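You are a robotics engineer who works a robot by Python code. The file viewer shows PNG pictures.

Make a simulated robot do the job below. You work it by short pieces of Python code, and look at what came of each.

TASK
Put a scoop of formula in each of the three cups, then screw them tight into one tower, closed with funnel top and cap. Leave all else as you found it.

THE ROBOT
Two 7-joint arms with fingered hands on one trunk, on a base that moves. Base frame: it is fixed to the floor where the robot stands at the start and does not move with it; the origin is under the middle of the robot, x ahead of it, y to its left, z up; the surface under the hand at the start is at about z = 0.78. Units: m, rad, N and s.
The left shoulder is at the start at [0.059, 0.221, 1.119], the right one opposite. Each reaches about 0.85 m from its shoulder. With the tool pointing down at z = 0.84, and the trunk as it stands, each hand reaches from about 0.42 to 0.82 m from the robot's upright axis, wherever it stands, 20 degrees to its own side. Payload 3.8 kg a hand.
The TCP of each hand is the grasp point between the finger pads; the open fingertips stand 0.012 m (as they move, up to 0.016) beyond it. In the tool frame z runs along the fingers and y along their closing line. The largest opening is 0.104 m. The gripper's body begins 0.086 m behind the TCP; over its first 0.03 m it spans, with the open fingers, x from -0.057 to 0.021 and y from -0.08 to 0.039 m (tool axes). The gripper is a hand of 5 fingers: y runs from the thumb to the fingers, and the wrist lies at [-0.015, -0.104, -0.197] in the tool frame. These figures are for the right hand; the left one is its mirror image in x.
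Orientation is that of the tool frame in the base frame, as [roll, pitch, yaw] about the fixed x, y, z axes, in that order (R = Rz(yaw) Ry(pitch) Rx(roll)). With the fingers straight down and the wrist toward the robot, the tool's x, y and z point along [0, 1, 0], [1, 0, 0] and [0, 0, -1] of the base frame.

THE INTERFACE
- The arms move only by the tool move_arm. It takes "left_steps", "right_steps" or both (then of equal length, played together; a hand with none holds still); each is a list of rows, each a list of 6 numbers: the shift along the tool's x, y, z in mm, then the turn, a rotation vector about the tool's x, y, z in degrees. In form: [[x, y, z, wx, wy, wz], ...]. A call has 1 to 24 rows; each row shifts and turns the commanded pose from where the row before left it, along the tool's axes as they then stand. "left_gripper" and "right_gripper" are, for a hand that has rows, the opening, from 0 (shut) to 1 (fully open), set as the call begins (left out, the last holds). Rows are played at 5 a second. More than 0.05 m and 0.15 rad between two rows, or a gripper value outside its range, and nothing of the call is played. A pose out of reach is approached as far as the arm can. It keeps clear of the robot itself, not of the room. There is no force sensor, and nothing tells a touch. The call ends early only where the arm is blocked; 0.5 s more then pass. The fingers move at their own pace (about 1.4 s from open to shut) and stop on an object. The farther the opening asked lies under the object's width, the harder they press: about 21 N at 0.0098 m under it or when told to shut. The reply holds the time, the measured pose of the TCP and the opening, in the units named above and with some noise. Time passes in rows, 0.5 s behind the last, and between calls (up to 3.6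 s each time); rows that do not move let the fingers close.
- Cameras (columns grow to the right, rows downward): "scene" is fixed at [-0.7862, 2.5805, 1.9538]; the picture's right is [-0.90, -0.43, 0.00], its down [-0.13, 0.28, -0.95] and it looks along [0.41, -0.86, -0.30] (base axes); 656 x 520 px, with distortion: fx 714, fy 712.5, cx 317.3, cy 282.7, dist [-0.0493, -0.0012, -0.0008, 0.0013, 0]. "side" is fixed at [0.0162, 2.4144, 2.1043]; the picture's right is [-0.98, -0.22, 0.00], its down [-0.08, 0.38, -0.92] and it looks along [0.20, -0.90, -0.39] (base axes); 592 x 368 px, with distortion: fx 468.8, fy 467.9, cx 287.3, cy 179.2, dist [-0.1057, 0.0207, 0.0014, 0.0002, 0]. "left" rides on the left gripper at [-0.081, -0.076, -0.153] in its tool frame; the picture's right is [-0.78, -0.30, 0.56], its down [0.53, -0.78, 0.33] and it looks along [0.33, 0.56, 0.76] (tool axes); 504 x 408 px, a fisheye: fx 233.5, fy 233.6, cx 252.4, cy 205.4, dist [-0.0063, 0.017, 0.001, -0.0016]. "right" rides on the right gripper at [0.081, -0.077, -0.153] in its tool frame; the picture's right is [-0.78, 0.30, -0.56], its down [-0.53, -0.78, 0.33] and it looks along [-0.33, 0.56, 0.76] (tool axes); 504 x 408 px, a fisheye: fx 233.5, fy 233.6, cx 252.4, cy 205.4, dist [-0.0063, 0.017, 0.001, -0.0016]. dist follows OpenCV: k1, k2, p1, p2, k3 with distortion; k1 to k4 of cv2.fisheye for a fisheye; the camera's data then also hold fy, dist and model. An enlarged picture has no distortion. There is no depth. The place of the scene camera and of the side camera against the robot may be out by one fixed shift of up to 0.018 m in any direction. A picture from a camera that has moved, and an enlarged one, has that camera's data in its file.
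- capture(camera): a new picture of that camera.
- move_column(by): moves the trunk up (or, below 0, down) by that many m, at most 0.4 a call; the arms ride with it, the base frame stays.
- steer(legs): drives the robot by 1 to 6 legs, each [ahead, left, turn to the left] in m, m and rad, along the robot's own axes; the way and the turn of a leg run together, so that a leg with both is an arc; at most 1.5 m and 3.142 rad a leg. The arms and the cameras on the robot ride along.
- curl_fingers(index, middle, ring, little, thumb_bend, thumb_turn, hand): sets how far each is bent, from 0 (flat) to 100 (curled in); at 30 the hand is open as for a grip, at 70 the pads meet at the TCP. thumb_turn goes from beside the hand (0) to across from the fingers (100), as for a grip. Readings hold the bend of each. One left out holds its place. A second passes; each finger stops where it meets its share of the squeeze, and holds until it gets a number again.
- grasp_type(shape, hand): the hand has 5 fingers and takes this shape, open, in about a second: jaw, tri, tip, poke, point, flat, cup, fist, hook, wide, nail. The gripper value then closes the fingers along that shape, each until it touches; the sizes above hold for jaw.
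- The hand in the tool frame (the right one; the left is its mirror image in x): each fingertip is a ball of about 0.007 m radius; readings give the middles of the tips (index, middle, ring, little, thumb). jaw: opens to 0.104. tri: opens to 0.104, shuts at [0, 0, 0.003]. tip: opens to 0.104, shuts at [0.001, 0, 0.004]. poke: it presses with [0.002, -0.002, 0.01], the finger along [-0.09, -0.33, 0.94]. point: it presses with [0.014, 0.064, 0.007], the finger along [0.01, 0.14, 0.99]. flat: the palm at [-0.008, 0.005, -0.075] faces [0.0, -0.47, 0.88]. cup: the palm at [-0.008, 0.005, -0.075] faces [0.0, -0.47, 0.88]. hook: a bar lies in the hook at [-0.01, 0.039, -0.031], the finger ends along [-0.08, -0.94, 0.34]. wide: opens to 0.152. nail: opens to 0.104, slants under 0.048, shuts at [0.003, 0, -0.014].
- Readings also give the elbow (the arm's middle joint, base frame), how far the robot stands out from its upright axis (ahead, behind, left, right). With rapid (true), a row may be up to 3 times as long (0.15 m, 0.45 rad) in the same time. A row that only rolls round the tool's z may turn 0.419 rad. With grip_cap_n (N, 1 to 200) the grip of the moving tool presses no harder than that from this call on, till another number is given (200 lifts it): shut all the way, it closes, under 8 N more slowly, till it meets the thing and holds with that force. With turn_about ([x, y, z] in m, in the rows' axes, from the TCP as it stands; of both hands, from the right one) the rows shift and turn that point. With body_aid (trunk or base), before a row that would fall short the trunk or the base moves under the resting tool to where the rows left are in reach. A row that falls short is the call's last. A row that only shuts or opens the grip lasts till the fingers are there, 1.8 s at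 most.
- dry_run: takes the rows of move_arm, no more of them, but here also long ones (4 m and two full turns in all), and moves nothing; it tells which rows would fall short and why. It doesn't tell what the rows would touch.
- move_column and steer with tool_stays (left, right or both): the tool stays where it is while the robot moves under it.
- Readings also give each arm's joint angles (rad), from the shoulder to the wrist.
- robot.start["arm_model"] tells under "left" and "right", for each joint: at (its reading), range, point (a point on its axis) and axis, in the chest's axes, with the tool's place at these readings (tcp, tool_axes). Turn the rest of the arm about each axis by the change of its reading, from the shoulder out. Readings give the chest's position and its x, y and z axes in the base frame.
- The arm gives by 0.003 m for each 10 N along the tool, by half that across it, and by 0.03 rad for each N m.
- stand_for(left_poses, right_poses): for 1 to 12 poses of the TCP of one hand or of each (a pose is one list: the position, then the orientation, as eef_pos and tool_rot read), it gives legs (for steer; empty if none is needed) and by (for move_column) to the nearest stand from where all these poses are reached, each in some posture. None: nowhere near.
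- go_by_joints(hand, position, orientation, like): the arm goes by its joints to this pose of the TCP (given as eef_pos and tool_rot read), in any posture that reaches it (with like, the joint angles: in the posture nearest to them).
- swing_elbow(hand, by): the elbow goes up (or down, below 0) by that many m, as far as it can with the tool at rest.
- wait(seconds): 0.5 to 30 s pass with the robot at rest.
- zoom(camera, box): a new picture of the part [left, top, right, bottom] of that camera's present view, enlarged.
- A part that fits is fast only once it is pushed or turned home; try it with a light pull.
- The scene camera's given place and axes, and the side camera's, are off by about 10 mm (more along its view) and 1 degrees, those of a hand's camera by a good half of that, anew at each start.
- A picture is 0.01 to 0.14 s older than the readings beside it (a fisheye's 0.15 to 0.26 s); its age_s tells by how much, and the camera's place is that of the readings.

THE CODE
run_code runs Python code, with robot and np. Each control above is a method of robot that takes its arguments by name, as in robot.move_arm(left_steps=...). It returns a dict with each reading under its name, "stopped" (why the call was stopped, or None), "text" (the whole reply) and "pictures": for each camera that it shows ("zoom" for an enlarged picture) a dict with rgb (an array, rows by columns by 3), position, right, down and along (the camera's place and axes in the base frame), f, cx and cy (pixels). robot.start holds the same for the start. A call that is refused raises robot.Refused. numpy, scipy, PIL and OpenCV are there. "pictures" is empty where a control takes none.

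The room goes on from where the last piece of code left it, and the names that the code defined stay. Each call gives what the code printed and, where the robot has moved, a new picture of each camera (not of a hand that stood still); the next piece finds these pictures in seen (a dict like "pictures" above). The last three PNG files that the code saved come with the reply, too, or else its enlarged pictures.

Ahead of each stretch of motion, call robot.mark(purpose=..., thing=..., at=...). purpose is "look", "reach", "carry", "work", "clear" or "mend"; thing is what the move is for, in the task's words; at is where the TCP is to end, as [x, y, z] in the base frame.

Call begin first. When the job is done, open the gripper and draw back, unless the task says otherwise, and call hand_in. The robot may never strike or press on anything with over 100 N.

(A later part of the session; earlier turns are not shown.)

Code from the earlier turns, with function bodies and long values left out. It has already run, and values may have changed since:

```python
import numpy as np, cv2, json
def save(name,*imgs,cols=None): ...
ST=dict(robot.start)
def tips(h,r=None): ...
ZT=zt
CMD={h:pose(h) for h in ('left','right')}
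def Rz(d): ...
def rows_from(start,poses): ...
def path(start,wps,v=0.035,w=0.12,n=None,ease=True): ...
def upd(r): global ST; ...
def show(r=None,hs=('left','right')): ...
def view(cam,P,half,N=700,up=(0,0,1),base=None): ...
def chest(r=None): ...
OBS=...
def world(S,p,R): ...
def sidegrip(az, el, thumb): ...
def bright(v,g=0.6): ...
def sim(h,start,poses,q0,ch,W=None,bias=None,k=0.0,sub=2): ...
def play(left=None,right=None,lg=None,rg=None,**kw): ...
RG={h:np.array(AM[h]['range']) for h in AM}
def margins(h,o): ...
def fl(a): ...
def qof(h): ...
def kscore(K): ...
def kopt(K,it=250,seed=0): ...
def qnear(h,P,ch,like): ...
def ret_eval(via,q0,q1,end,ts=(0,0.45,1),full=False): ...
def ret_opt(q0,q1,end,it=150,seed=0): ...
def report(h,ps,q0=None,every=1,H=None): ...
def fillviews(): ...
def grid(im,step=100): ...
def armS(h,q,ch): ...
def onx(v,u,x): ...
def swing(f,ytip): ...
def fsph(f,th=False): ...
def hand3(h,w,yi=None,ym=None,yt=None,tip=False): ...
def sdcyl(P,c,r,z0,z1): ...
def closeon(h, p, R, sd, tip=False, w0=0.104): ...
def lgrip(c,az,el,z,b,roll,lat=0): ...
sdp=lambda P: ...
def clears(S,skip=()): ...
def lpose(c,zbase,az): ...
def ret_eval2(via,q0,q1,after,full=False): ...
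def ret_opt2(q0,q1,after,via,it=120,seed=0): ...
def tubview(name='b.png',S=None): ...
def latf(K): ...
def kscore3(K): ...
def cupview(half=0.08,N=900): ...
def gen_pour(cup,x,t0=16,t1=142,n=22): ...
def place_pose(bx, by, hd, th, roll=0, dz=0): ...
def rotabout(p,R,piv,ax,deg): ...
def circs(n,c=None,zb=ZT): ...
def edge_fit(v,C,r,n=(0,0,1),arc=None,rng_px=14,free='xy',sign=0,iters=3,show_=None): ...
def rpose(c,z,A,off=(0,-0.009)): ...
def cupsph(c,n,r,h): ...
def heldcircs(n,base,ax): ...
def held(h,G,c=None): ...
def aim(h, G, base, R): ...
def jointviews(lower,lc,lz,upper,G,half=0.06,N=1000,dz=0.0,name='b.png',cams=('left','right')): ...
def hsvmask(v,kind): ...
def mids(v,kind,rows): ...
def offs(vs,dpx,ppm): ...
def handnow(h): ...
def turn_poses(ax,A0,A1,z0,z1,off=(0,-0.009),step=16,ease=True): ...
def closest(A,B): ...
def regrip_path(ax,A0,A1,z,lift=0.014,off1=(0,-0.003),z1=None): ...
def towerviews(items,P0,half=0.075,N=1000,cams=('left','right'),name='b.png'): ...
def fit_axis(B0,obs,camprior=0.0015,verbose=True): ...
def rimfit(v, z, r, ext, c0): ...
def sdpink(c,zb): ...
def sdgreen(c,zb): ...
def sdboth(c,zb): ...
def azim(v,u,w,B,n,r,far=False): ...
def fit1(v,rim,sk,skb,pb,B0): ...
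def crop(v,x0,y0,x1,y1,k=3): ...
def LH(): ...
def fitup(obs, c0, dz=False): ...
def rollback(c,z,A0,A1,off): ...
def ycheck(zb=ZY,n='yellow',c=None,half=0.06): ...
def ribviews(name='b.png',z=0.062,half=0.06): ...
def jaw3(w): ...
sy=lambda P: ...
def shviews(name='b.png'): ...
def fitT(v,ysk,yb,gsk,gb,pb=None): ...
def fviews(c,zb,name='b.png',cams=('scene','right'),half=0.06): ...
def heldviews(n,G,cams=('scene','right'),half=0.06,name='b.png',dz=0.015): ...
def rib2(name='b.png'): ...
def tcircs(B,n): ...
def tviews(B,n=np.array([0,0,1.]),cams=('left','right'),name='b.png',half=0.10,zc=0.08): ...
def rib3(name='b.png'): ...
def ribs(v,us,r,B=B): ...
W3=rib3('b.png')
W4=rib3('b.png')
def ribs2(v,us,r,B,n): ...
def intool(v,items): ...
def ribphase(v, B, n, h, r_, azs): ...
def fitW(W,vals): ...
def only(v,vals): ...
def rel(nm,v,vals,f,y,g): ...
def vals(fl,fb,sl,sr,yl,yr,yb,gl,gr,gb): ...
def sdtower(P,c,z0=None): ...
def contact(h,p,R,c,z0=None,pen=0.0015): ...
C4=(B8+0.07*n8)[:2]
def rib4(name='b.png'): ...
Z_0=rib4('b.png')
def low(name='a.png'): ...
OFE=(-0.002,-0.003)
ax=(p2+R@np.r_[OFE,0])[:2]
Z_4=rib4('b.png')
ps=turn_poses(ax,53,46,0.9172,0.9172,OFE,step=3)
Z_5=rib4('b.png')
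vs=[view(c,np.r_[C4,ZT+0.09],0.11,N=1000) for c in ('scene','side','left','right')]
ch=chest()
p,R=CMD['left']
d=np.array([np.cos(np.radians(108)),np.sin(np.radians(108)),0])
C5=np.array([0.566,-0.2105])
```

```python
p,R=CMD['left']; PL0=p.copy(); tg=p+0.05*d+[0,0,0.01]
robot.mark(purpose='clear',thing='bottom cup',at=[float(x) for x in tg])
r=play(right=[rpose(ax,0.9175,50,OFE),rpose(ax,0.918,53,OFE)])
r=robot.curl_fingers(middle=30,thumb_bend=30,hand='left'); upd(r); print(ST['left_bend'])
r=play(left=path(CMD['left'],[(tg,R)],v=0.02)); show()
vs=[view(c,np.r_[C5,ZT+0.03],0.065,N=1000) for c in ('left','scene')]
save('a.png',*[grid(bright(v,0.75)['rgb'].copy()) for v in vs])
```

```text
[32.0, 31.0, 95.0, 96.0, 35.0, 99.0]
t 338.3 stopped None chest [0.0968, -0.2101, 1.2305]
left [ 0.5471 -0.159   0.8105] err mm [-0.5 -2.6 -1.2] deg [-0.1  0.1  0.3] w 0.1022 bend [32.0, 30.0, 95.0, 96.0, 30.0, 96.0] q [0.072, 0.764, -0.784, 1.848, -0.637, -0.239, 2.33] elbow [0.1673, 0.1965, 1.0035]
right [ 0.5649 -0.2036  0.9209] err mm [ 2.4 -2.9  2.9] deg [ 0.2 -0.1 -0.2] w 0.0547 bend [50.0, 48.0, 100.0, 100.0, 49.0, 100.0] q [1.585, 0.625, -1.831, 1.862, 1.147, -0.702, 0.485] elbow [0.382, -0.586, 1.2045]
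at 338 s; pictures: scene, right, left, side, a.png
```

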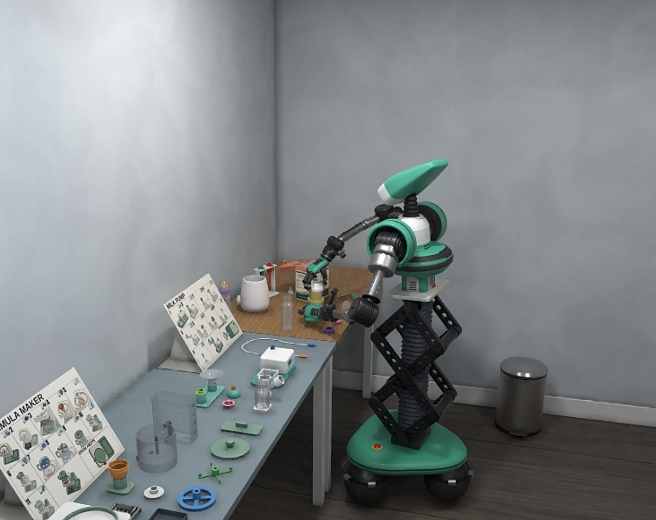

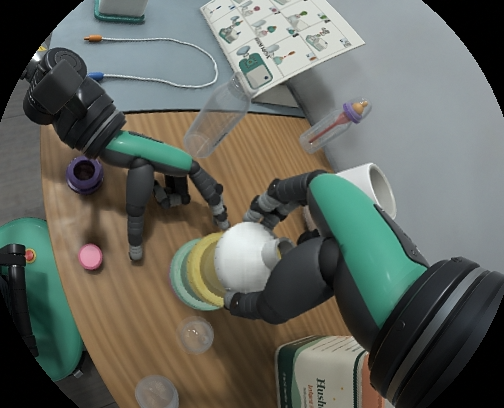

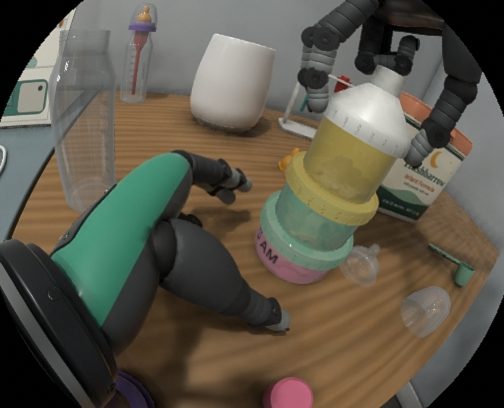

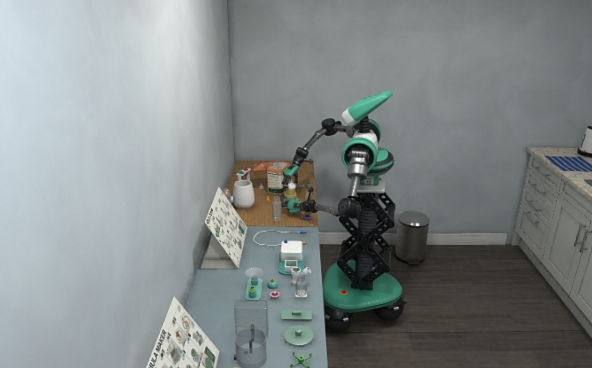

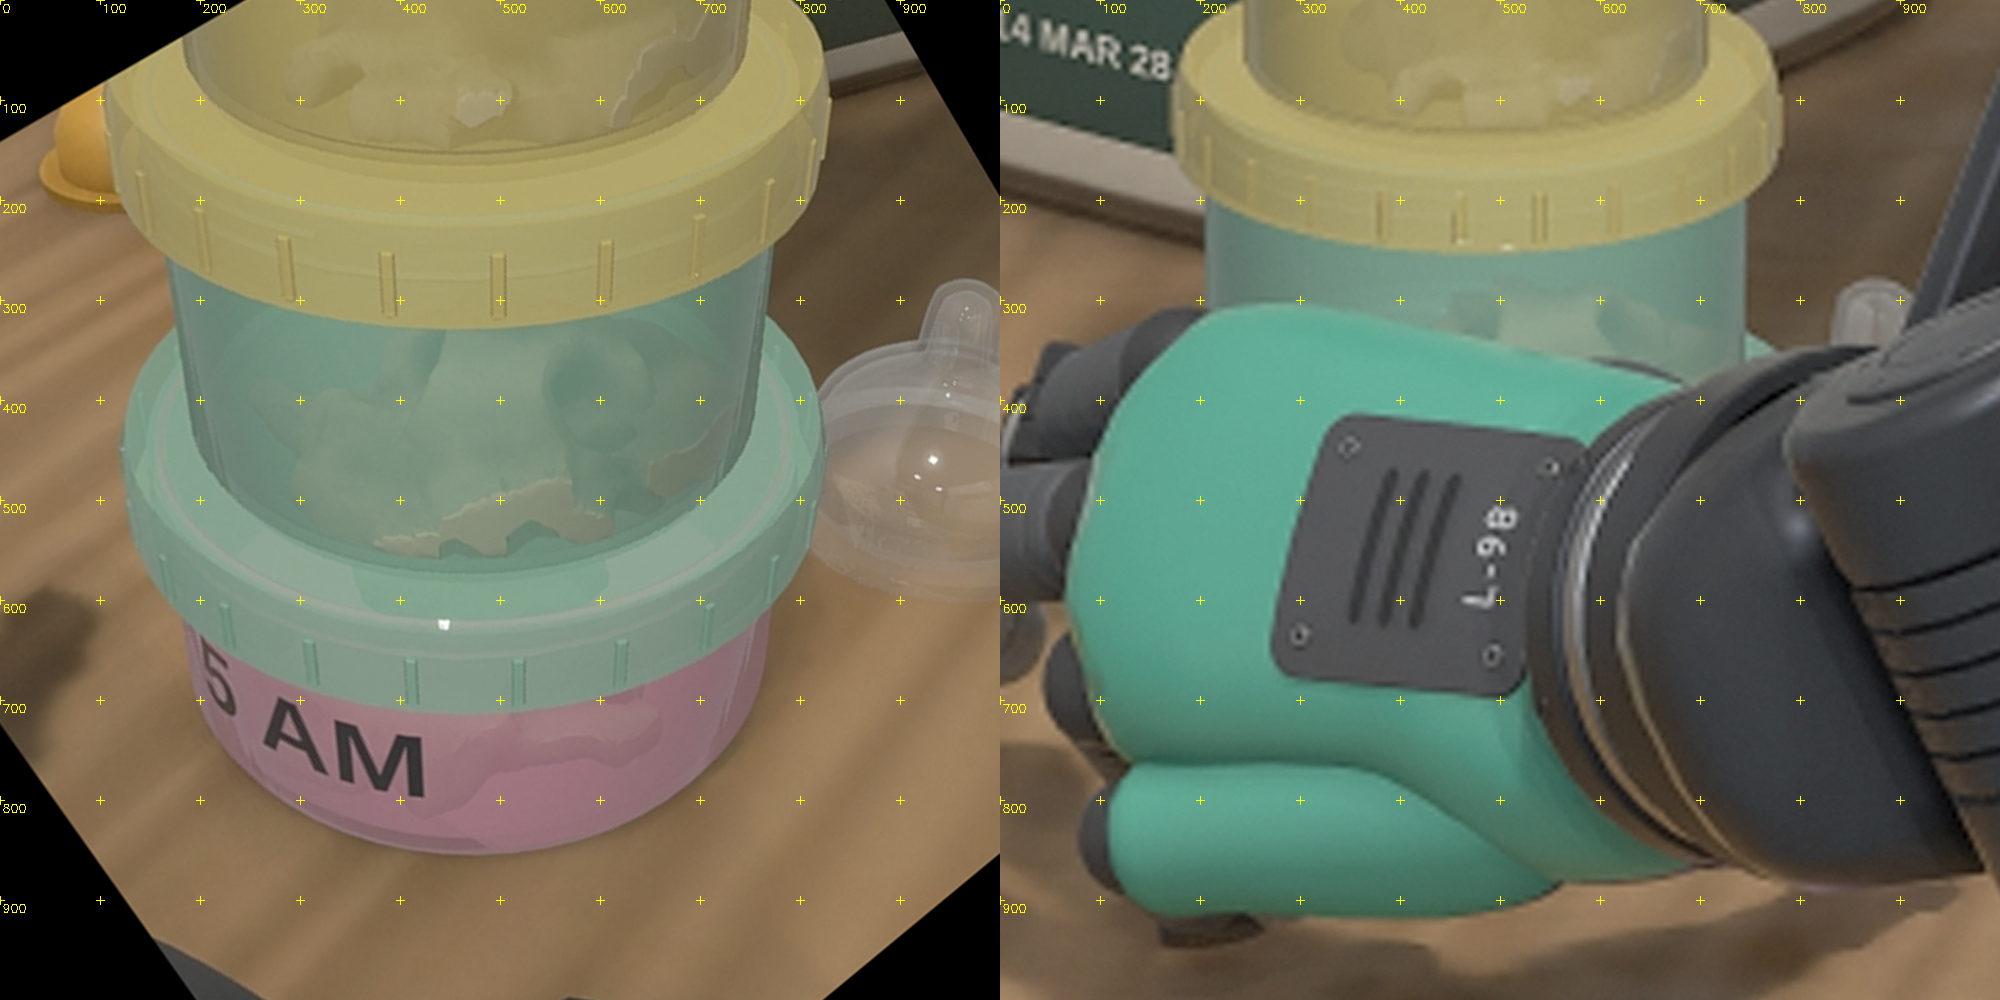

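```python
v=vs[0]
B,n=fit_axis(np.r_[C5,ZT],[(v,0.086,0.0393,[105,831,None,None]),(v,0.0788,0.039,[None,None,None,329]),(v,0.038,0.0443,[121,826,None,None]),(v,0.031,0.044,[None,None,None,714]),(v,0.0,0.0381,[None,None,None,855])],camprior=1e-5)
print('yellow',ribs2(v,[(286,268),(388,285),(499,286),(605,271)],0.0393,B,n))
print('green',ribs2(v,[(312,663),(411,682),(518,682),(621,663)],0.0443,B,n))
print('M corner, V',ribs2(v,[(426,797),(382,789),(340,777)],0.0385,B,n))
def Mfrom(W,vl,pts,g):
    B,n=only(W[1],vl); print('  V, M foot',ribs2(W[1],pts,0.0385,B,n),'green',ribs2(W[1],g,0.0443,B,n))
Mfrom(W4,vals(153,611,370,636,188,824,844,202,821,985),[(529.5,988),(566,984)],[(459,973),(545,977)])
Mfrom(W3,vals(180,581,400,657,207,None,823,215,829,970),[(492.5,974),(527.5,976)],[(416,945),(499,960)])
```

```text
res [-0.3  0.3 -0.6  0.6 -0.6  1.1 -0.4] cam [ 0. -0.  0.]
base [ 0.5712 -0.2109  0.7813] lean deg [-0.8  1. ]
yellow [(112.9, 83.2), (127.8, 83.2), (142.8, 83.4), (157.5, 83.7)]
green [(115.0, 36.2), (129.8, 36.4), (144.8, 36.5), (159.9, 36.5)]
M corner, V [(129.5, 10.7), (121.3, 10.8), (112.9, 10.7)]
res [ 0.4  0.4  0.6 -1.3 -0.6  1.8 -0.7  0.1 -1.   0.3] cam [0. 0. 0.]
base [ 0.5591 -0.2019  0.7807] lean deg [-0.1  0.7]
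  V, M foot [(145.3, 7.0), (153.6, 6.2)] green [(132.4, 37.1), (147.3, 36.1)]
res [ 0.1  0.3  0.3 -0.1 -0.7 -0.7  0.4  0.   0.4] cam [ 0. -0.  0.]
base [ 0.5595 -0.2044  0.7803] lean deg [0.3 0.1]
  V, M foot [(144.1, 7.6), (151.9, 7.4)] green [(131.5, 36.2), (146.4, 37.3)]
at 338 s; pictures: none, as the robot has not moved
```

```python
def rgrip(c,az,el,z,b,roll,lat=0):
    R=sidegrip(az,el,1)@Rz(roll); d=np.array([np.cos(np.radians(az)),np.sin(np.radians(az)),0]); n=np.array([-d[1],d[0],0])
    return np.array([c[0],c[1],ZT+z])-b*d+lat*n,R
C6=np.array([0.559,-0.192]); ch=chest(); q0=qof('right')
print(ch[0],RG['right'].T)
for k in OBS:
    g=np.array([[x,y,z] for x in np.arange(0.3,0.95,0.005) for y in np.arange(-0.7,0.2,0.005) for z in (0.785,0.81,0.85,0.9,0.95)]); ins=g[OBS[k](g)<0]
    if len(ins) and k!='table': print(k,np.round(ins.min(0),3),np.round(ins.max(0),3))
pl,Rl=lgrip(C6,-72,33,0.0215,0.001,10); L=world(hand3('left',0,0.058,0.044,-0.0445),pl,Rl)
start=rpose(C6,0.94,53,OFE)
for el in (15,22,30):
  for az in (110,90,70,50,30,10):
    p,R=rgrip(C6,az,el,0.105,0.002,0)
    ps=path(start,[(p,R)],v=0.02,w=0.08); o=sim('right',None,ps,q0,ch); S=world(hand3('right',0.057),p,R)
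    tw=sdtower(S[:,:3],C6)-S[:,3]; rest=np.r_[0:11,14:25,28:67,70:102]
    print(el,az,np.round(o[-1,:7],2),'err',round(o[-1,-1],4),'marg',margins('right',o[-1:]).min().round(2),margins('right',o).min().round(2),'tower',round(tw[rest].min()*1e3),rest[tw[rest].argmin()],'left',closest(S,L),clears(S)[:2],clears(armS('right',o[-1,:7],ch))[0])
```

```text
[ 0.0968 -0.2101  1.2305] [[-1.1519 -0.4014 -2.5656  0.0349 -2.8623 -2.0071 -3.002 ]
 [ 2.9671  2.5656  2.5656  2.5133  2.8623  2.0071  3.002 ]]
bottle [ 0.585 -0.035  0.785] [0.635 0.015 0.9  ]
warmer [ 0.8   -0.215  0.785] [ 0.925 -0.09   0.9  ]
med [0.885 0.005 0.785] [0.935 0.055 0.95 ]
rack [ 0.87  -0.435  0.785] [ 0.945 -0.28   0.95 ]
tub [ 0.635 -0.515  0.785] [ 0.76 -0.35  0.95]
lid [ 0.74  -0.545  0.9  ] [ 0.885 -0.37   0.95 ]
purple [ 0.41  -0.09   0.785] [ 0.46  -0.04   0.785]
teat1 [ 0.525 -0.305  0.785] [ 0.57  -0.265  0.81 ]
teat2 [ 0.45  -0.375  0.785] [ 0.5   -0.325  0.81 ]
teat3 [ 0.715 -0.27   0.785] [ 0.745 -0.24   0.81 ]
cap [ 0.425 -0.185  0.785] [ 0.45  -0.16   0.785]
scoop [ 0.495 -0.535  0.785] [ 0.59 -0.47  0.81]
15 110 [ 0.67  0.67 -1.12  1.46  2.51 -0.54 -0.37] err 0.0 marg 0.35 0.35 tower 0 36 left (29, 27, 6) [('teat1', 33), ('teat2', 60)] ('teat2', 69)
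15 90 [ 0.67  0.79 -1.31  1.73  1.17  0.13  1.08] err 0.0 marg 0.78 0.64 tower 0 36 left (37, 27, 7) [('teat1', 27), ('teat2', 46)] ('teat2', 56)
15 70 [-0.02  0.43 -0.63  1.88 -0.21 -0.22  1.92] err 0.0 marg 0.63 0.55 tower 0 36 left (41, 69, 58) [('teat1', 23), ('teat2', 46)] ('teat2', 69)
15 50 [ 0.02  0.39 -0.84  1.9  -1.02 -0.69  2.71] err 0.0 marg 0.29 0.29 tower 0 36 left (35, 69, 71) [('teat1', 25), ('teat2', 51)] ('teat2', 109)
15 30 [ 0.26  0.31 -1.18  1.79 -1.06 -1.3   2.92] err 0.0 marg 0.08 0.08 tower 0 36 left (26, 69, 71) [('teat1', 36), ('teat2', 58)] ('table', 114)
15 10 [ 0.33  0.06 -1.22  1.55 -1.09 -1.67  3.  ] err 0.0 marg 0.01 0.01 tower 0 36 left (-2, 94, 98) [('teat1', 50), ('table', 64)] ('purple', 102)
22 110 [ 0.75  0.72 -1.21  1.54  2.37 -0.45 -0.24] err 0.0 marg 0.49 0.49 tower 4 36 left (29, 27, 6) [('teat1', 39), ('table', 71)] ('tub', 74)
22 90 [ 0.52  0.77 -1.09  1.8   0.69 -0.11  1.41] err 0.0 marg 0.71 0.64 tower 4 36 left (37, 27, 7) [('teat1', 33), ('teat2', 61)] ('teat2', 79)
22 70 [ 0.14  0.57 -0.81  1.94 -0.33 -0.43  2.16] err 0.0 marg 0.57 0.53 tower 4 36 left (41, 69, 58) [('teat1', 29), ('teat2', 58)] ('teat2', 89)
22 50 [ 0.26  0.52 -1.08  1.96 -0.77 -0.94  2.66] err 0.0 marg 0.34 0.34 tower 4 36 left (35, 69, 71) [('teat1', 31), ('teat2', 57)] ('teat2', 124)
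22 30 [ 0.39  0.34 -1.27  1.84 -0.85 -1.43  2.82] err 0.0 marg 0.18 0.18 tower 4 36 left (26, 69, 71) [('teat1', 41), ('teat2', 64)] ('cap', 131)
22 10 [ 0.46  0.1  -1.32  1.6  -0.86 -1.8   2.94] err 0.0 marg 0.07 0.07 tower 4 36 left (-14, 94, 98) [('teat1', 52), ('table', 71)] ('purple', 120)
30 110 [ 0.9   0.77 -1.37  1.63  2.16 -0.34 -0.02] err 0.0 marg 0.7 0.65 tower 4 9 left (30, 27, 6) [('teat1', 46), ('tub', 75)] ('tub', 80)
30 90 [ 0.61  0.79 -1.15  1.87  0.45 -0.27  1.63] err 0.0 marg 0.65 0.62 tower 4 9 left (38, 27, 7) [('teat1', 40), ('teat2', 77)] ('teat2', 104)
30 70 [ 0.41  0.69 -1.07  2.   -0.28 -0.65  2.27] err 0.0 marg 0.52 0.5 tower 4 9 left (41, 69, 58) [('teat1', 37), ('teat2', 73)] ('teat2', 113)
30 50 [ 0.48  0.57 -1.26  2.   -0.55 -1.13  2.59] err 0.0 marg 0.41 0.41 tower 4 9 left (35, 69, 71) [('teat1', 38), ('teat2', 68)] ('teat2', 142)
30 30 [ 0.53  0.35 -1.36  1.88 -0.63 -1.57  2.74] err 0.0 marg 0.26 0.26 tower 4 9 left (21, 94, 98) [('teat1', 48), ('teat2', 74)] ('cap', 150)
30 10 [ 0.56  0.11 -1.36  1.64 -0.65 -1.89  2.87] err 0.0 marg 0.12 0.12 tower 4 9 left (-26, 95, 98) [('teat1', 53), ('table', 80)] ('purple', 140)
at 338 s; pictures: none, as the robot has not moved
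```

```python
vs=[view(c,np.r_[C5,ZT+0.09],0.11,N=1000) for c in ('scene','side','left','right')]
save('a.png',*[grid(bright(v,0.85)['rgb'].copy()) for v in vs[:2]])
save('b.png',*[grid(bright(v,0.85)['rgb'].copy()) for v in vs[2:]])
```

```text
at 338 s; pictures: a.png, b.png
```

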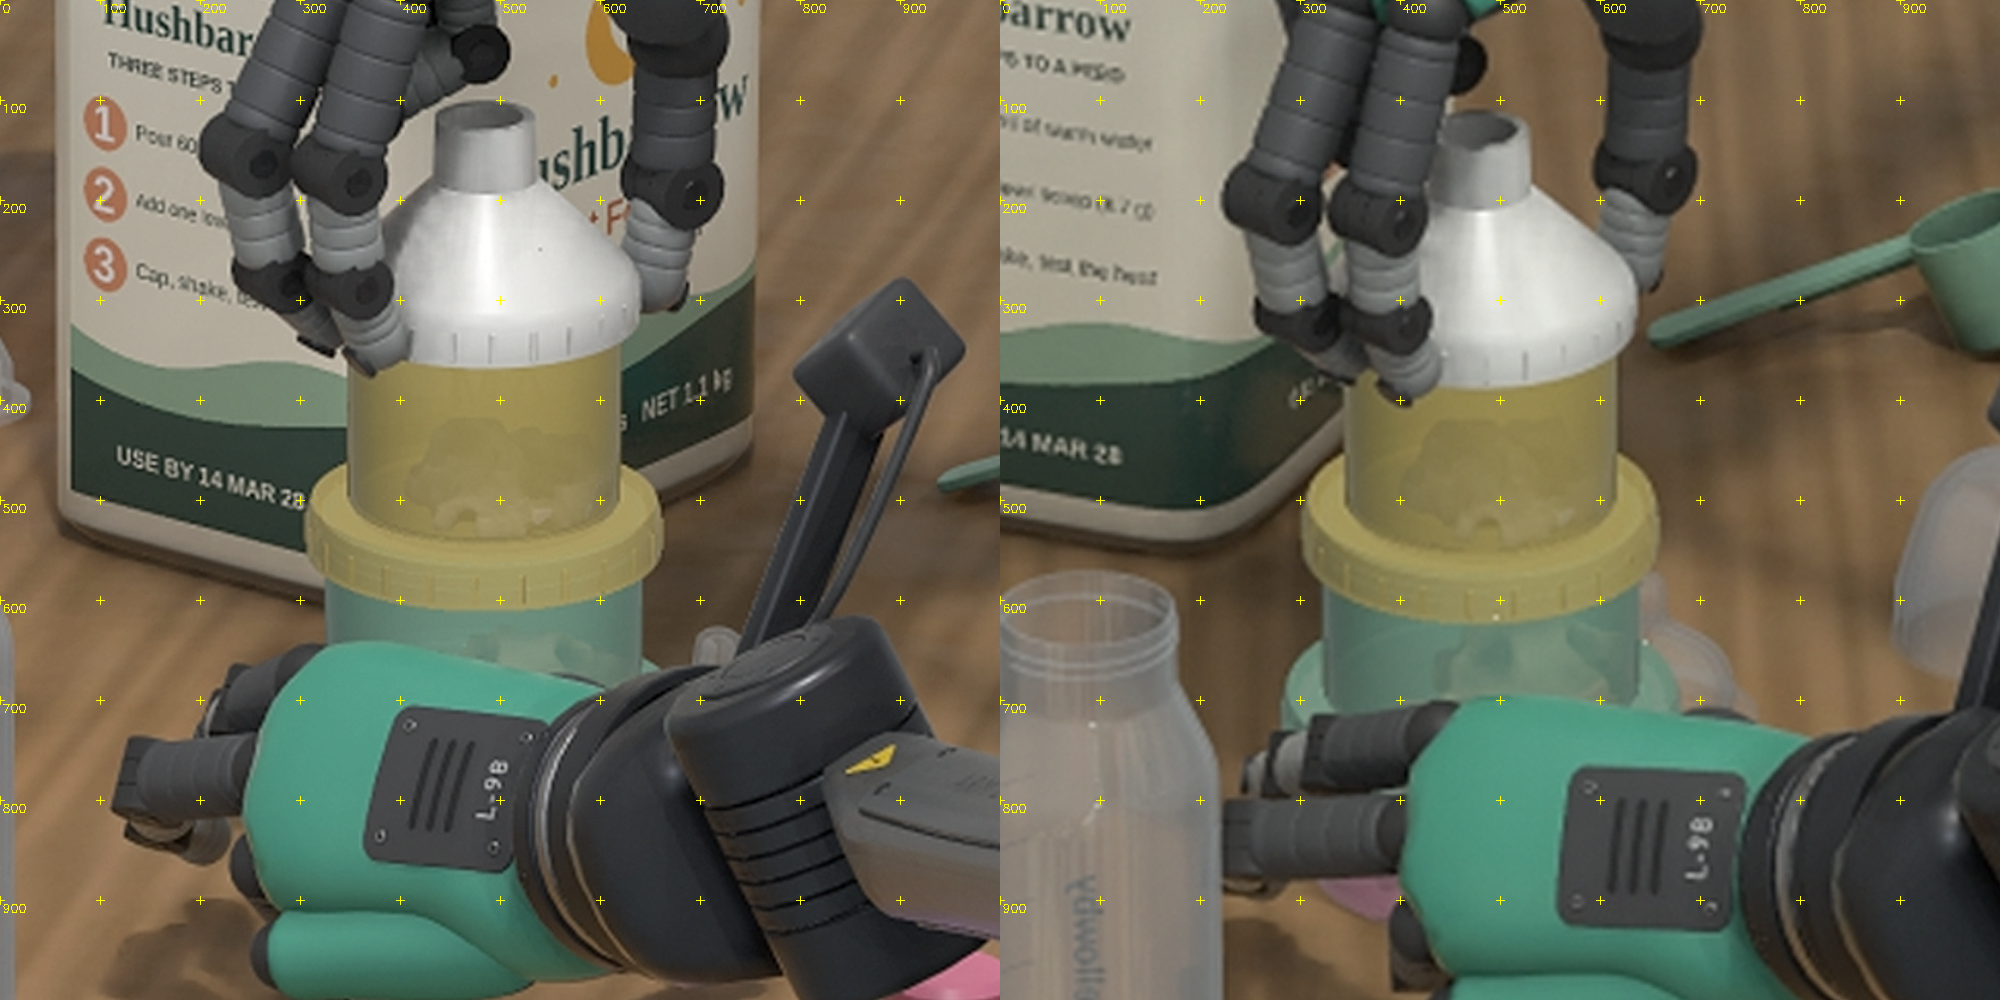

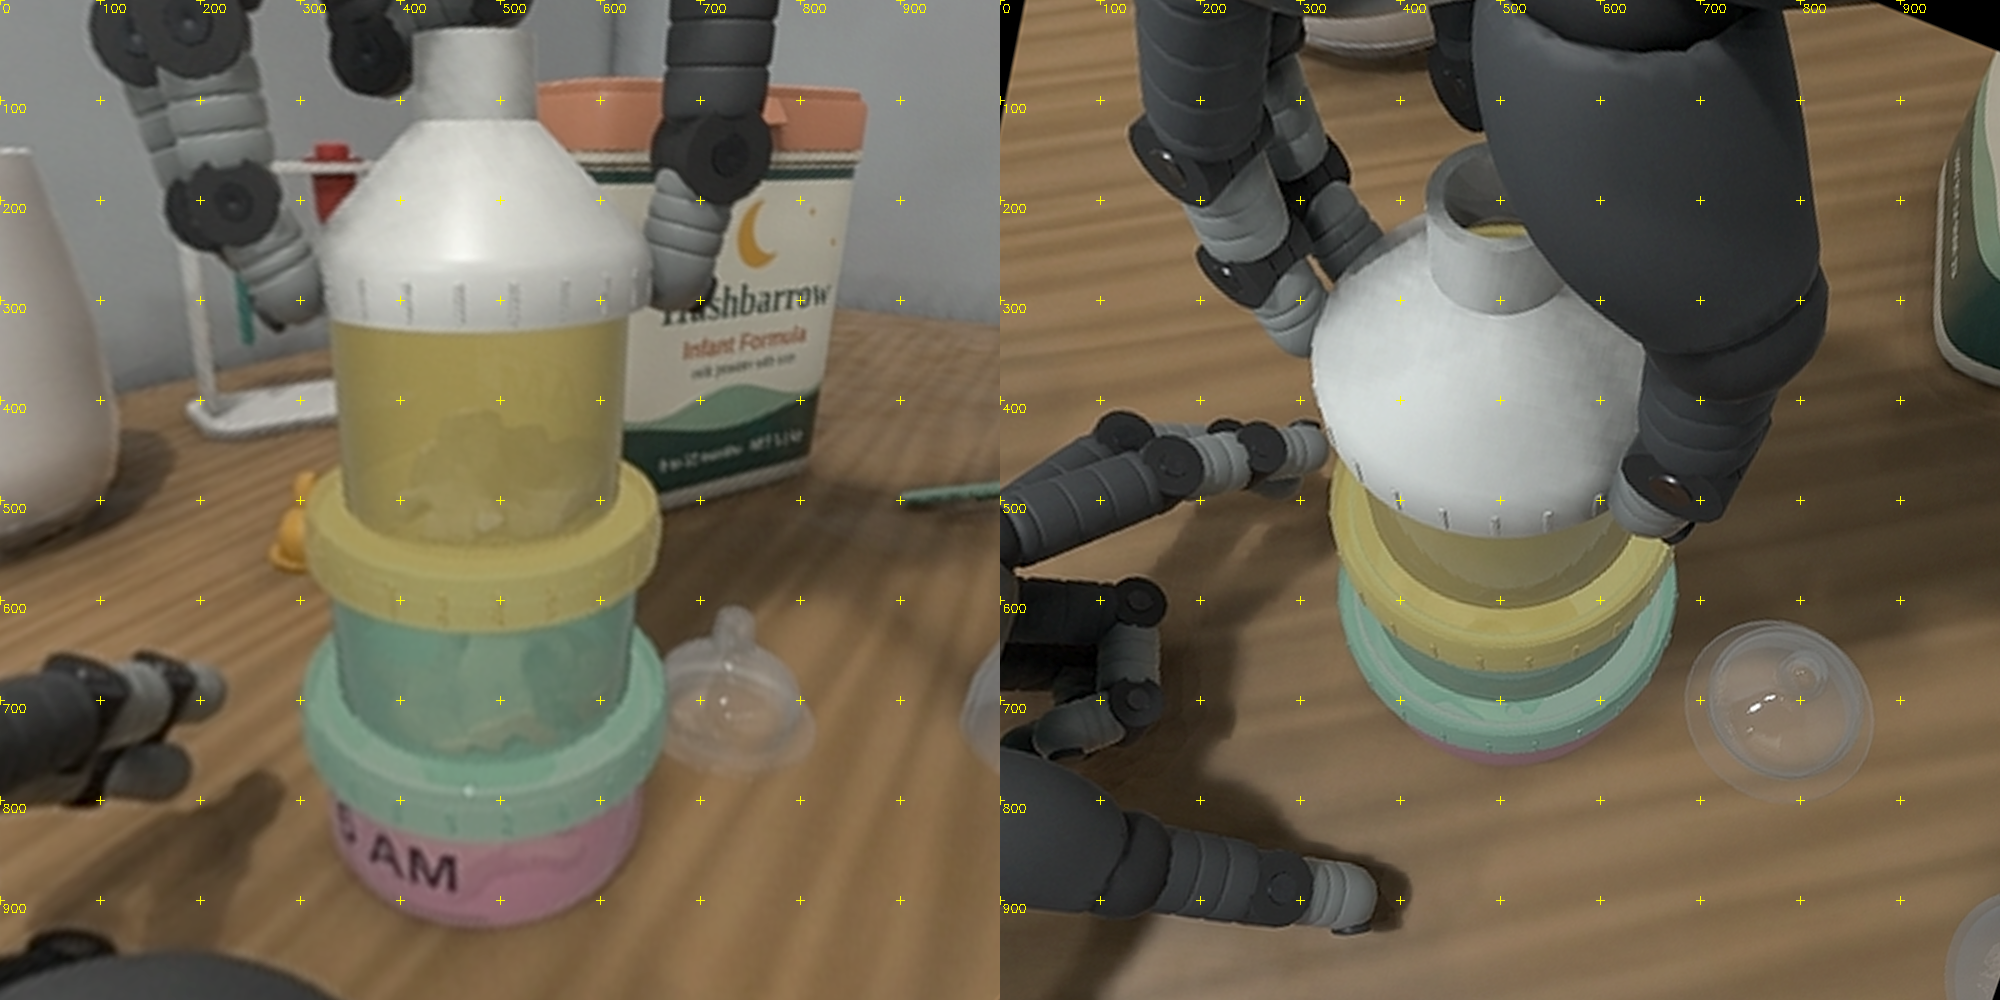

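```python
obs=[(vs[0],0.177,0.0111,[435,536,None,None]),(vs[0],0.137,0.0342,[None,641,None,None]),(vs[0],0.1325,0.0342,[None,None,None,368]),(vs[0],0.085,0.039,[306,664,None,None]),(vs[0],0.0788,0.039,[None,None,None,610]),
     (vs[1],0.177,0.0111,[None,531,None,None]),(vs[1],0.137,0.0342,[None,637,None,None]),(vs[1],0.085,0.039,[302,660,None,None]),(vs[1],0.1325,0.0342,[None,None,None,387]),(vs[1],0.0788,0.039,[None,None,None,624]),(vs[1],0.036,0.044,[283,None,None,None]),
     (vs[2],0.138,0.0342,[317,651,None,None]),(vs[2],0.1325,0.0342,[None,None,None,333]),(vs[2],0.086,0.039,[306,661,None,None]),(vs[2],0.0788,0.039,[None,None,None,632]),(vs[2],0.038,0.044,[303,667,None,None]),(vs[2],0.168,0.0111,[420,536,None,None]),(vs[2],0.0,0.0381,[None,None,None,927]),(vs[2],0.031,0.044,[None,None,None,843]),
     (vs[3],0.177,0.0111,[425,None,142,255]),(vs[3],0.138,0.0342,[311,None,None,None]),(vs[3],0.1325,0.0342,[None,None,None,538]),(vs[3],0.0788,0.039,[None,None,None,673]),(vs[3],0.086,0.039,[329,None,None,None]),(vs[3],0.038,0.044,[337,678,None,None]),(vs[3],0.031,0.044,[None,None,None,754]),(vs[3],0.0,0.0381,[None,None,None,766])]
B9,n9=fit_axis(np.r_[C5,ZT],obs); print(B9+0.137*n9,B9+0.02*n9)
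C7=(B9+0.05*n9)[:2]; print('C7',C7)
for roll in (7,-7):
    p,R=rgrip(C7,78,22,0.103,0.002,roll); S=world(hand3('right',0.057),p,R); print(roll,np.round(S[[13,27,69],:3]-np.r_[C7,ZT],4))
```

```text
res [ 0.   0.5  0.2  0.4  0.7 -1.4 -0.7 -0.3 -0.2  1.1 -0.9  0.9 -1.1  0.4 -4.9  1.6  1.3  1.2 -0.6 -1.8  1.9 -0.2 -0.2  1.4  0.1  0.3  0.7  0.1  0.   0.7  0.3
 -0.6 -0.1  0.  -1.6  1.3 -1.1] cam [-0.2  0.6 -1.2  0.3  0.8 -0.7  1.4 -0.  -0.5 -1.5 -1.3  2.5]
base [ 0.5697 -0.211   0.7808] lean deg [-0.   0.4]
[ 0.5696 -0.2101  0.9178] [ 0.5696 -0.2109  0.8008]
C7 [ 0.5696 -0.2107]
7 [[ 0.0366 -0.0028  0.1055]
 [ 0.033  -0.0093  0.0897]
 [-0.0351  0.0092  0.1063]]
-7 [[ 0.035   0.0008  0.1136]
 [ 0.0357 -0.0065  0.0978]
 [-0.0358  0.006   0.098 ]]
at 338 s; pictures: none, as the robot has not moved
```

```python
ch=chest(); q0=qof('right'); EL=22; RL=-7
pl,Rl=lgrip(C7,-72,33,0.0215,0.001,10); L=world(hand3('left',0,0.058,0.044,-0.0445),pl,Rl); Lo=world(hand3('left',0.102),pl,Rl)
print('left',pl,clears(Lo),margins('left',sim('left',None,[(pl,Rl)],qof('left'),ch)).min())
p0,R0=CMD['right']; dC=np.r_[ax-C7,0]; print('cmd-true',dC)
def chk(ps,w,L=L,q=q0,every=1):
    o=sim('right',None,ps,q,ch); m=margins('right',o)
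    for k,((p,R),oo) in enumerate(zip(ps,o)):
        if k%every and k!=len(ps)-1: continue
        S=world(hand3('right',w),p,R); tw=sdtower(S[:,:3],C7)-S[:,3]
        if w<0.07: tw[[11,12,13,25,26,27,67,68,69]]=1
        print(k,np.round(oo[:7],2),'m',m[k].min().round(2),'tower',round(tw.min()*1e3),tw.argmin(),'left',closest(S,L),clears(S)[:2],clears(armS('right',oo[:7],ch))[0])
    return o
AZ0=76
s0=(np.r_[C7+[0.001,0.002],0.921],R0)
mid=rgrip(C7,105,58,0.143,0.010,-3); mid2=rgrip(C7,86,35,0.122,0.010,-6); end=rgrip(C7,AZ0,EL,0.106,0.002,RL)
TR=path(s0,[mid,mid2,end],v=0.02,w=0.125); print(len(TR))
o=chk(TR,0.094)
TW=[rgrip(C7,a,EL,0.099,0.002,RL) for a in np.arange(AZ0,AZ0-50,-6)]
o=chk(TW,0.057,q=o[-1,:7])
```

```text
left [ 0.5693 -0.2097  0.8015] [('table', 2), ('purple', 28), ('teat1', 43)] 0.7199495256662147
cmd-true [-0.0074  0.0064  0.    ]
15
0 [ 1.58  0.64 -1.83  1.84  1.19 -0.68  0.47] m 0.67 tower 8 37 left (47, 13, 70) [('teat1', 92), ('bottle', 116)] ('tub', 171)
1 [ 1.56  0.67 -1.81  1.85  1.18 -0.66  0.54] m 0.67 tower 12 37 left (52, 13, 70) [('teat1', 92), ('tub', 116)] ('tub', 166)
2 [ 1.53  0.7  -1.79  1.86  1.17 -0.63  0.63] m 0.66 tower 12 13 left (57, 13, 70) [('teat1', 92), ('tub', 106)] ('tub', 160)
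3 [ 1.5   0.74 -1.77  1.87  1.15 -0.6   0.72] m 0.65 tower 12 13 left (62, 13, 70) [('teat1', 92), ('tub', 95)] ('tub', 156)
4 [ 1.46  0.77 -1.75  1.88  1.12 -0.58  0.83] m 0.64 tower 12 13 left (66, 13, 2) [('tub', 84), ('teat1', 92)] ('tub', 152)
5 [ 1.42  0.8  -1.73  1.89  1.08 -0.55  0.95] m 0.62 tower 12 13 left (69, 27, 6) [('tub', 74), ('teat1', 94)] ('tub', 149)
6 [ 1.38  0.82 -1.7   1.9   1.02 -0.53  1.07] m 0.61 tower 13 13 left (70, 27, 6) [('tub', 66), ('teat1', 95)] ('tub', 147)
7 [ 1.31  0.85 -1.66  1.92  0.94 -0.5   1.21] m 0.59 tower 13 13 left (72, 27, 6) [('tub', 60), ('teat1', 97)] ('tub', 145)
8 [ 1.21  0.89 -1.6   1.94  0.79 -0.43  1.37] m 0.57 tower 13 13 left (71, 27, 6) [('tub', 57), ('teat1', 94)] ('tub', 143)
9 [ 1.06  0.91 -1.5   1.95  0.61 -0.38  1.53] m 0.57 tower 12 13 left (69, 27, 6) [('tub', 58), ('teat1', 87)] ('tub', 142)
10 [ 0.88  0.91 -1.36  1.95  0.42 -0.34  1.69] m 0.57 tower 11 13 left (65, 27, 7) [('tub', 60), ('teat1', 73)] ('tub', 145)
11 [ 0.67  0.88 -1.2   1.93  0.23 -0.3   1.82] m 0.58 tower 12 13 left (62, 69, 60) [('teat1', 60), ('tub', 63)] ('teat2', 124)
12 [ 0.45  0.8  -1.01  1.91  0.04 -0.26  1.91] m 0.6 tower 12 12 left (52, 69, 59) [('teat1', 48), ('tub', 69)] ('teat2', 100)
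13 [ 0.28  0.71 -0.87  1.88 -0.09 -0.21  1.95] m 0.63 tower 10 36 left (42, 69, 59) [('teat1', 37), ('teat2', 61)] ('teat2', 81)
14 [ 0.21  0.66 -0.8   1.86 -0.14 -0.19  1.95] m 0.65 tower 5 36 left (38, 69, 59) [('teat1', 32), ('teat2', 53)] ('teat2', 72)
0 [ 0.2   0.64 -0.8   1.84 -0.15 -0.17  1.95] m 0.67 tower 2 36 left (37, 69, 59) [('teat1', 25), ('teat2', 46)] ('teat2', 65)
1 [ 0.07  0.53 -0.68  1.88 -0.25 -0.25  1.93] m 0.63 tower 2 36 left (35, 69, 59) [('teat1', 25), ('teat2', 46)] ('teat2', 68)
2 [-0.04  0.41 -0.6   1.91 -0.37 -0.31  1.91] m 0.61 tower 2 36 left (33, 69, 59) [('teat1', 24), ('teat2', 46)] ('teat2', 74)
3 [-0.13  0.26 -0.53  1.92 -0.51 -0.34  1.89] m 0.59 tower 2 36 left (32, 69, 58) [('teat1', 24), ('teat2', 47)] ('teat2', 83)
4 [-0.22  0.11 -0.47  1.92 -0.67 -0.35  1.89] m 0.51 tower 2 36 left (30, 69, 58) [('teat1', 24), ('teat2', 48)] ('teat2', 93)
5 [-0.3  -0.08 -0.42  1.91 -0.86 -0.33  1.91] m 0.33 tower 2 36 left (30, 69, 58) [('teat1', 24), ('teat2', 48)] ('teat2', 105)
6 [-0.39 -0.29 -0.35  1.89 -1.1  -0.25  1.96] m 0.11 tower 2 36 left (27, 69, 71) [('teat1', 24), ('teat2', 48)] ('table', 117)
7 [-0.42 -0.39 -0.35  1.85 -1.51 -0.29  2.29] m 0.01 tower 2 36 left (25, 69, 71) [('teat1', 25), ('teat2', 49)] ('table', 117)
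8 [-0.41 -0.4  -0.4   1.8  -1.72 -0.44  2.5 ] m 0.0 tower 2 36 left (22, 69, 71) [('teat1', 26), ('teat2', 51)] ('cap', 115)
at 338 s; pictures: none, as the robot has not moved
```

```python
for EL,AZ0 in ((22,76),(24,68)):
    mid=rgrip(C7,100,58,0.143,0.010,-3); mid2=rgrip(C7,AZ0+10,36,0.122,0.010,-6); end=rgrip(C7,AZ0,EL,0.106,0.002,RL)
    TR=path(s0,[mid,mid2,end],v=0.02,w=0.125); TW=[rgrip(C7,a,EL,0.095,0.002,RL) for a in np.arange(AZ0-6,AZ0-47,-8)]
    r=robot.dry_run(right_steps=rows_from(CMD['right'],[s0]+TR+TW)); print(EL,AZ0,len(TR),r['text'][:1500]); print()
```

```text
22 76 15 every row is in reach
right fingertips at the last pose, as now bent (base frame): [[0.592, -0.238, 0.885], [0.589, -0.246, 0.869], [0.508, -0.249, 0.875], [0.5, -0.253, 0.867], [0.55, -0.181, 0.868]]

24 68 16 every row is in reach
right fingertips at the last pose, as now bent (base frame): [[0.589, -0.241, 0.885], [0.584, -0.248, 0.869], [0.504, -0.24, 0.878], [0.495, -0.243, 0.87], [0.555, -0.179, 0.868]]
at 338 s; pictures: scene, side
```

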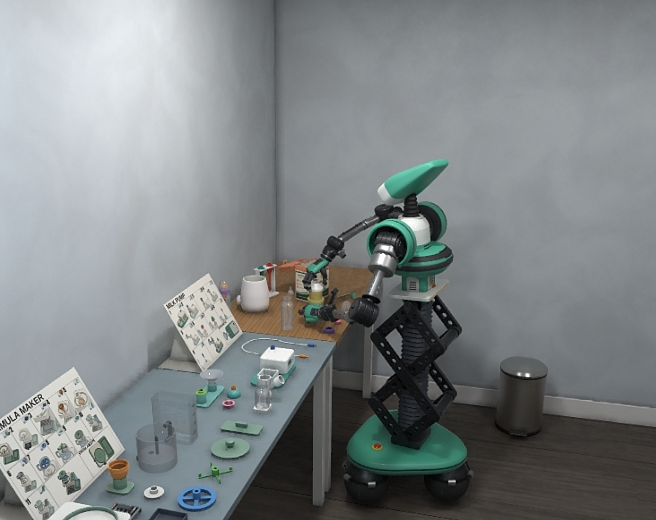

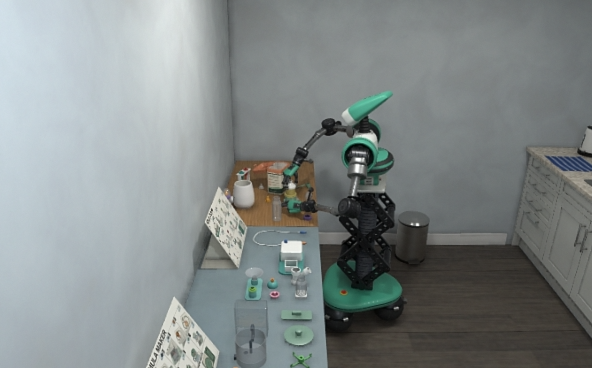

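```python
EL,AZ0=23,72; CR=C7+np.array([-0.0005,0.002])
p0,R0=CMD['right']; s0=(np.r_[CR+[-0.001,0.002],0.922],R0)
mid=rgrip(CR,102,58,0.143,0.010,-3); mid2=rgrip(CR,AZ0+10,36,0.123,0.010,-6); end=rgrip(CR,AZ0,EL,0.1065,0.003,RL)
TR=[(p0+[0,0,0.002],R0),(p0+[0,0,0.0025],R0),((p0+s0[0])/2+[0,0,0.002],R0)]+path(s0,[mid,mid2,end],v=0.02,w=0.125)
tl=(np.array([0.5699,-0.2080,0.8017]),CMD['left'][1]); pre=(tl[0]+0.02*d+[0,0,0.002],tl[1])
TL=path(CMD['left'],[pre,tl],n=10)
robot.mark(purpose='reach',thing='top cup (grip it from the side, on its ledge)',at=[float(x) for x in end[0]])
r=play(left=TL,right=TR,rg=0.90); show()
vs=[view(c,np.r_[C7,ZT+0.08],0.10,N=1000) for c in ('scene','side','left','right')]
T=tips('right')
save('a.png',*[grid(bright(v,0.85)['rgb'].copy()) for v in vs[:2]])
save('b.png',*[grid(bright(v,0.85)['rgb'].copy()) for v in vs[2:]])
print(T,tips('left'))
```

```text
t 342.6 stopped None chest [0.0971, -0.2107, 1.2309]
left [ 0.57   -0.2092  0.8003] err mm [ 0.1 -1.2 -1.4] deg [-0.1  0.1  0.3] w 0.1024 bend [32.0, 30.0, 95.0, 96.0, 34.0, 96.0] q [0.218, 0.623, -0.909, 1.721, -0.623, -0.3, 2.299] elbow [0.2001, 0.1628, 0.9846]
right [ 0.5681 -0.215   0.886 ] err mm [-0.1 -3.5 -0.5] deg [-0.1 -0.2 -0. ] w 0.0954 bend [34.0, 34.0, 95.0, 96.0, 33.0, 98.0] q [0.19, 0.656, -0.813, 1.904, -0.38, -0.279, 2.175] elbow [0.1774, -0.5957, 0.9865]
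[[ 0.6196 -0.2222  0.8988]
 [ 0.6214 -0.2295  0.8823]
 [ 0.5456 -0.2716  0.8839]
 [ 0.5423 -0.2816  0.8769]
 [ 0.5166 -0.198   0.8787]] [[ 0.6265 -0.2044  0.8144]
 [ 0.6281 -0.1932  0.7971]
 [ 0.5489 -0.1526  0.8085]
 [ 0.5455 -0.1415  0.8031]
 [ 0.513  -0.2211  0.7898]]
at 343 s; pictures: scene, right, left, side, a.png, b.png
```

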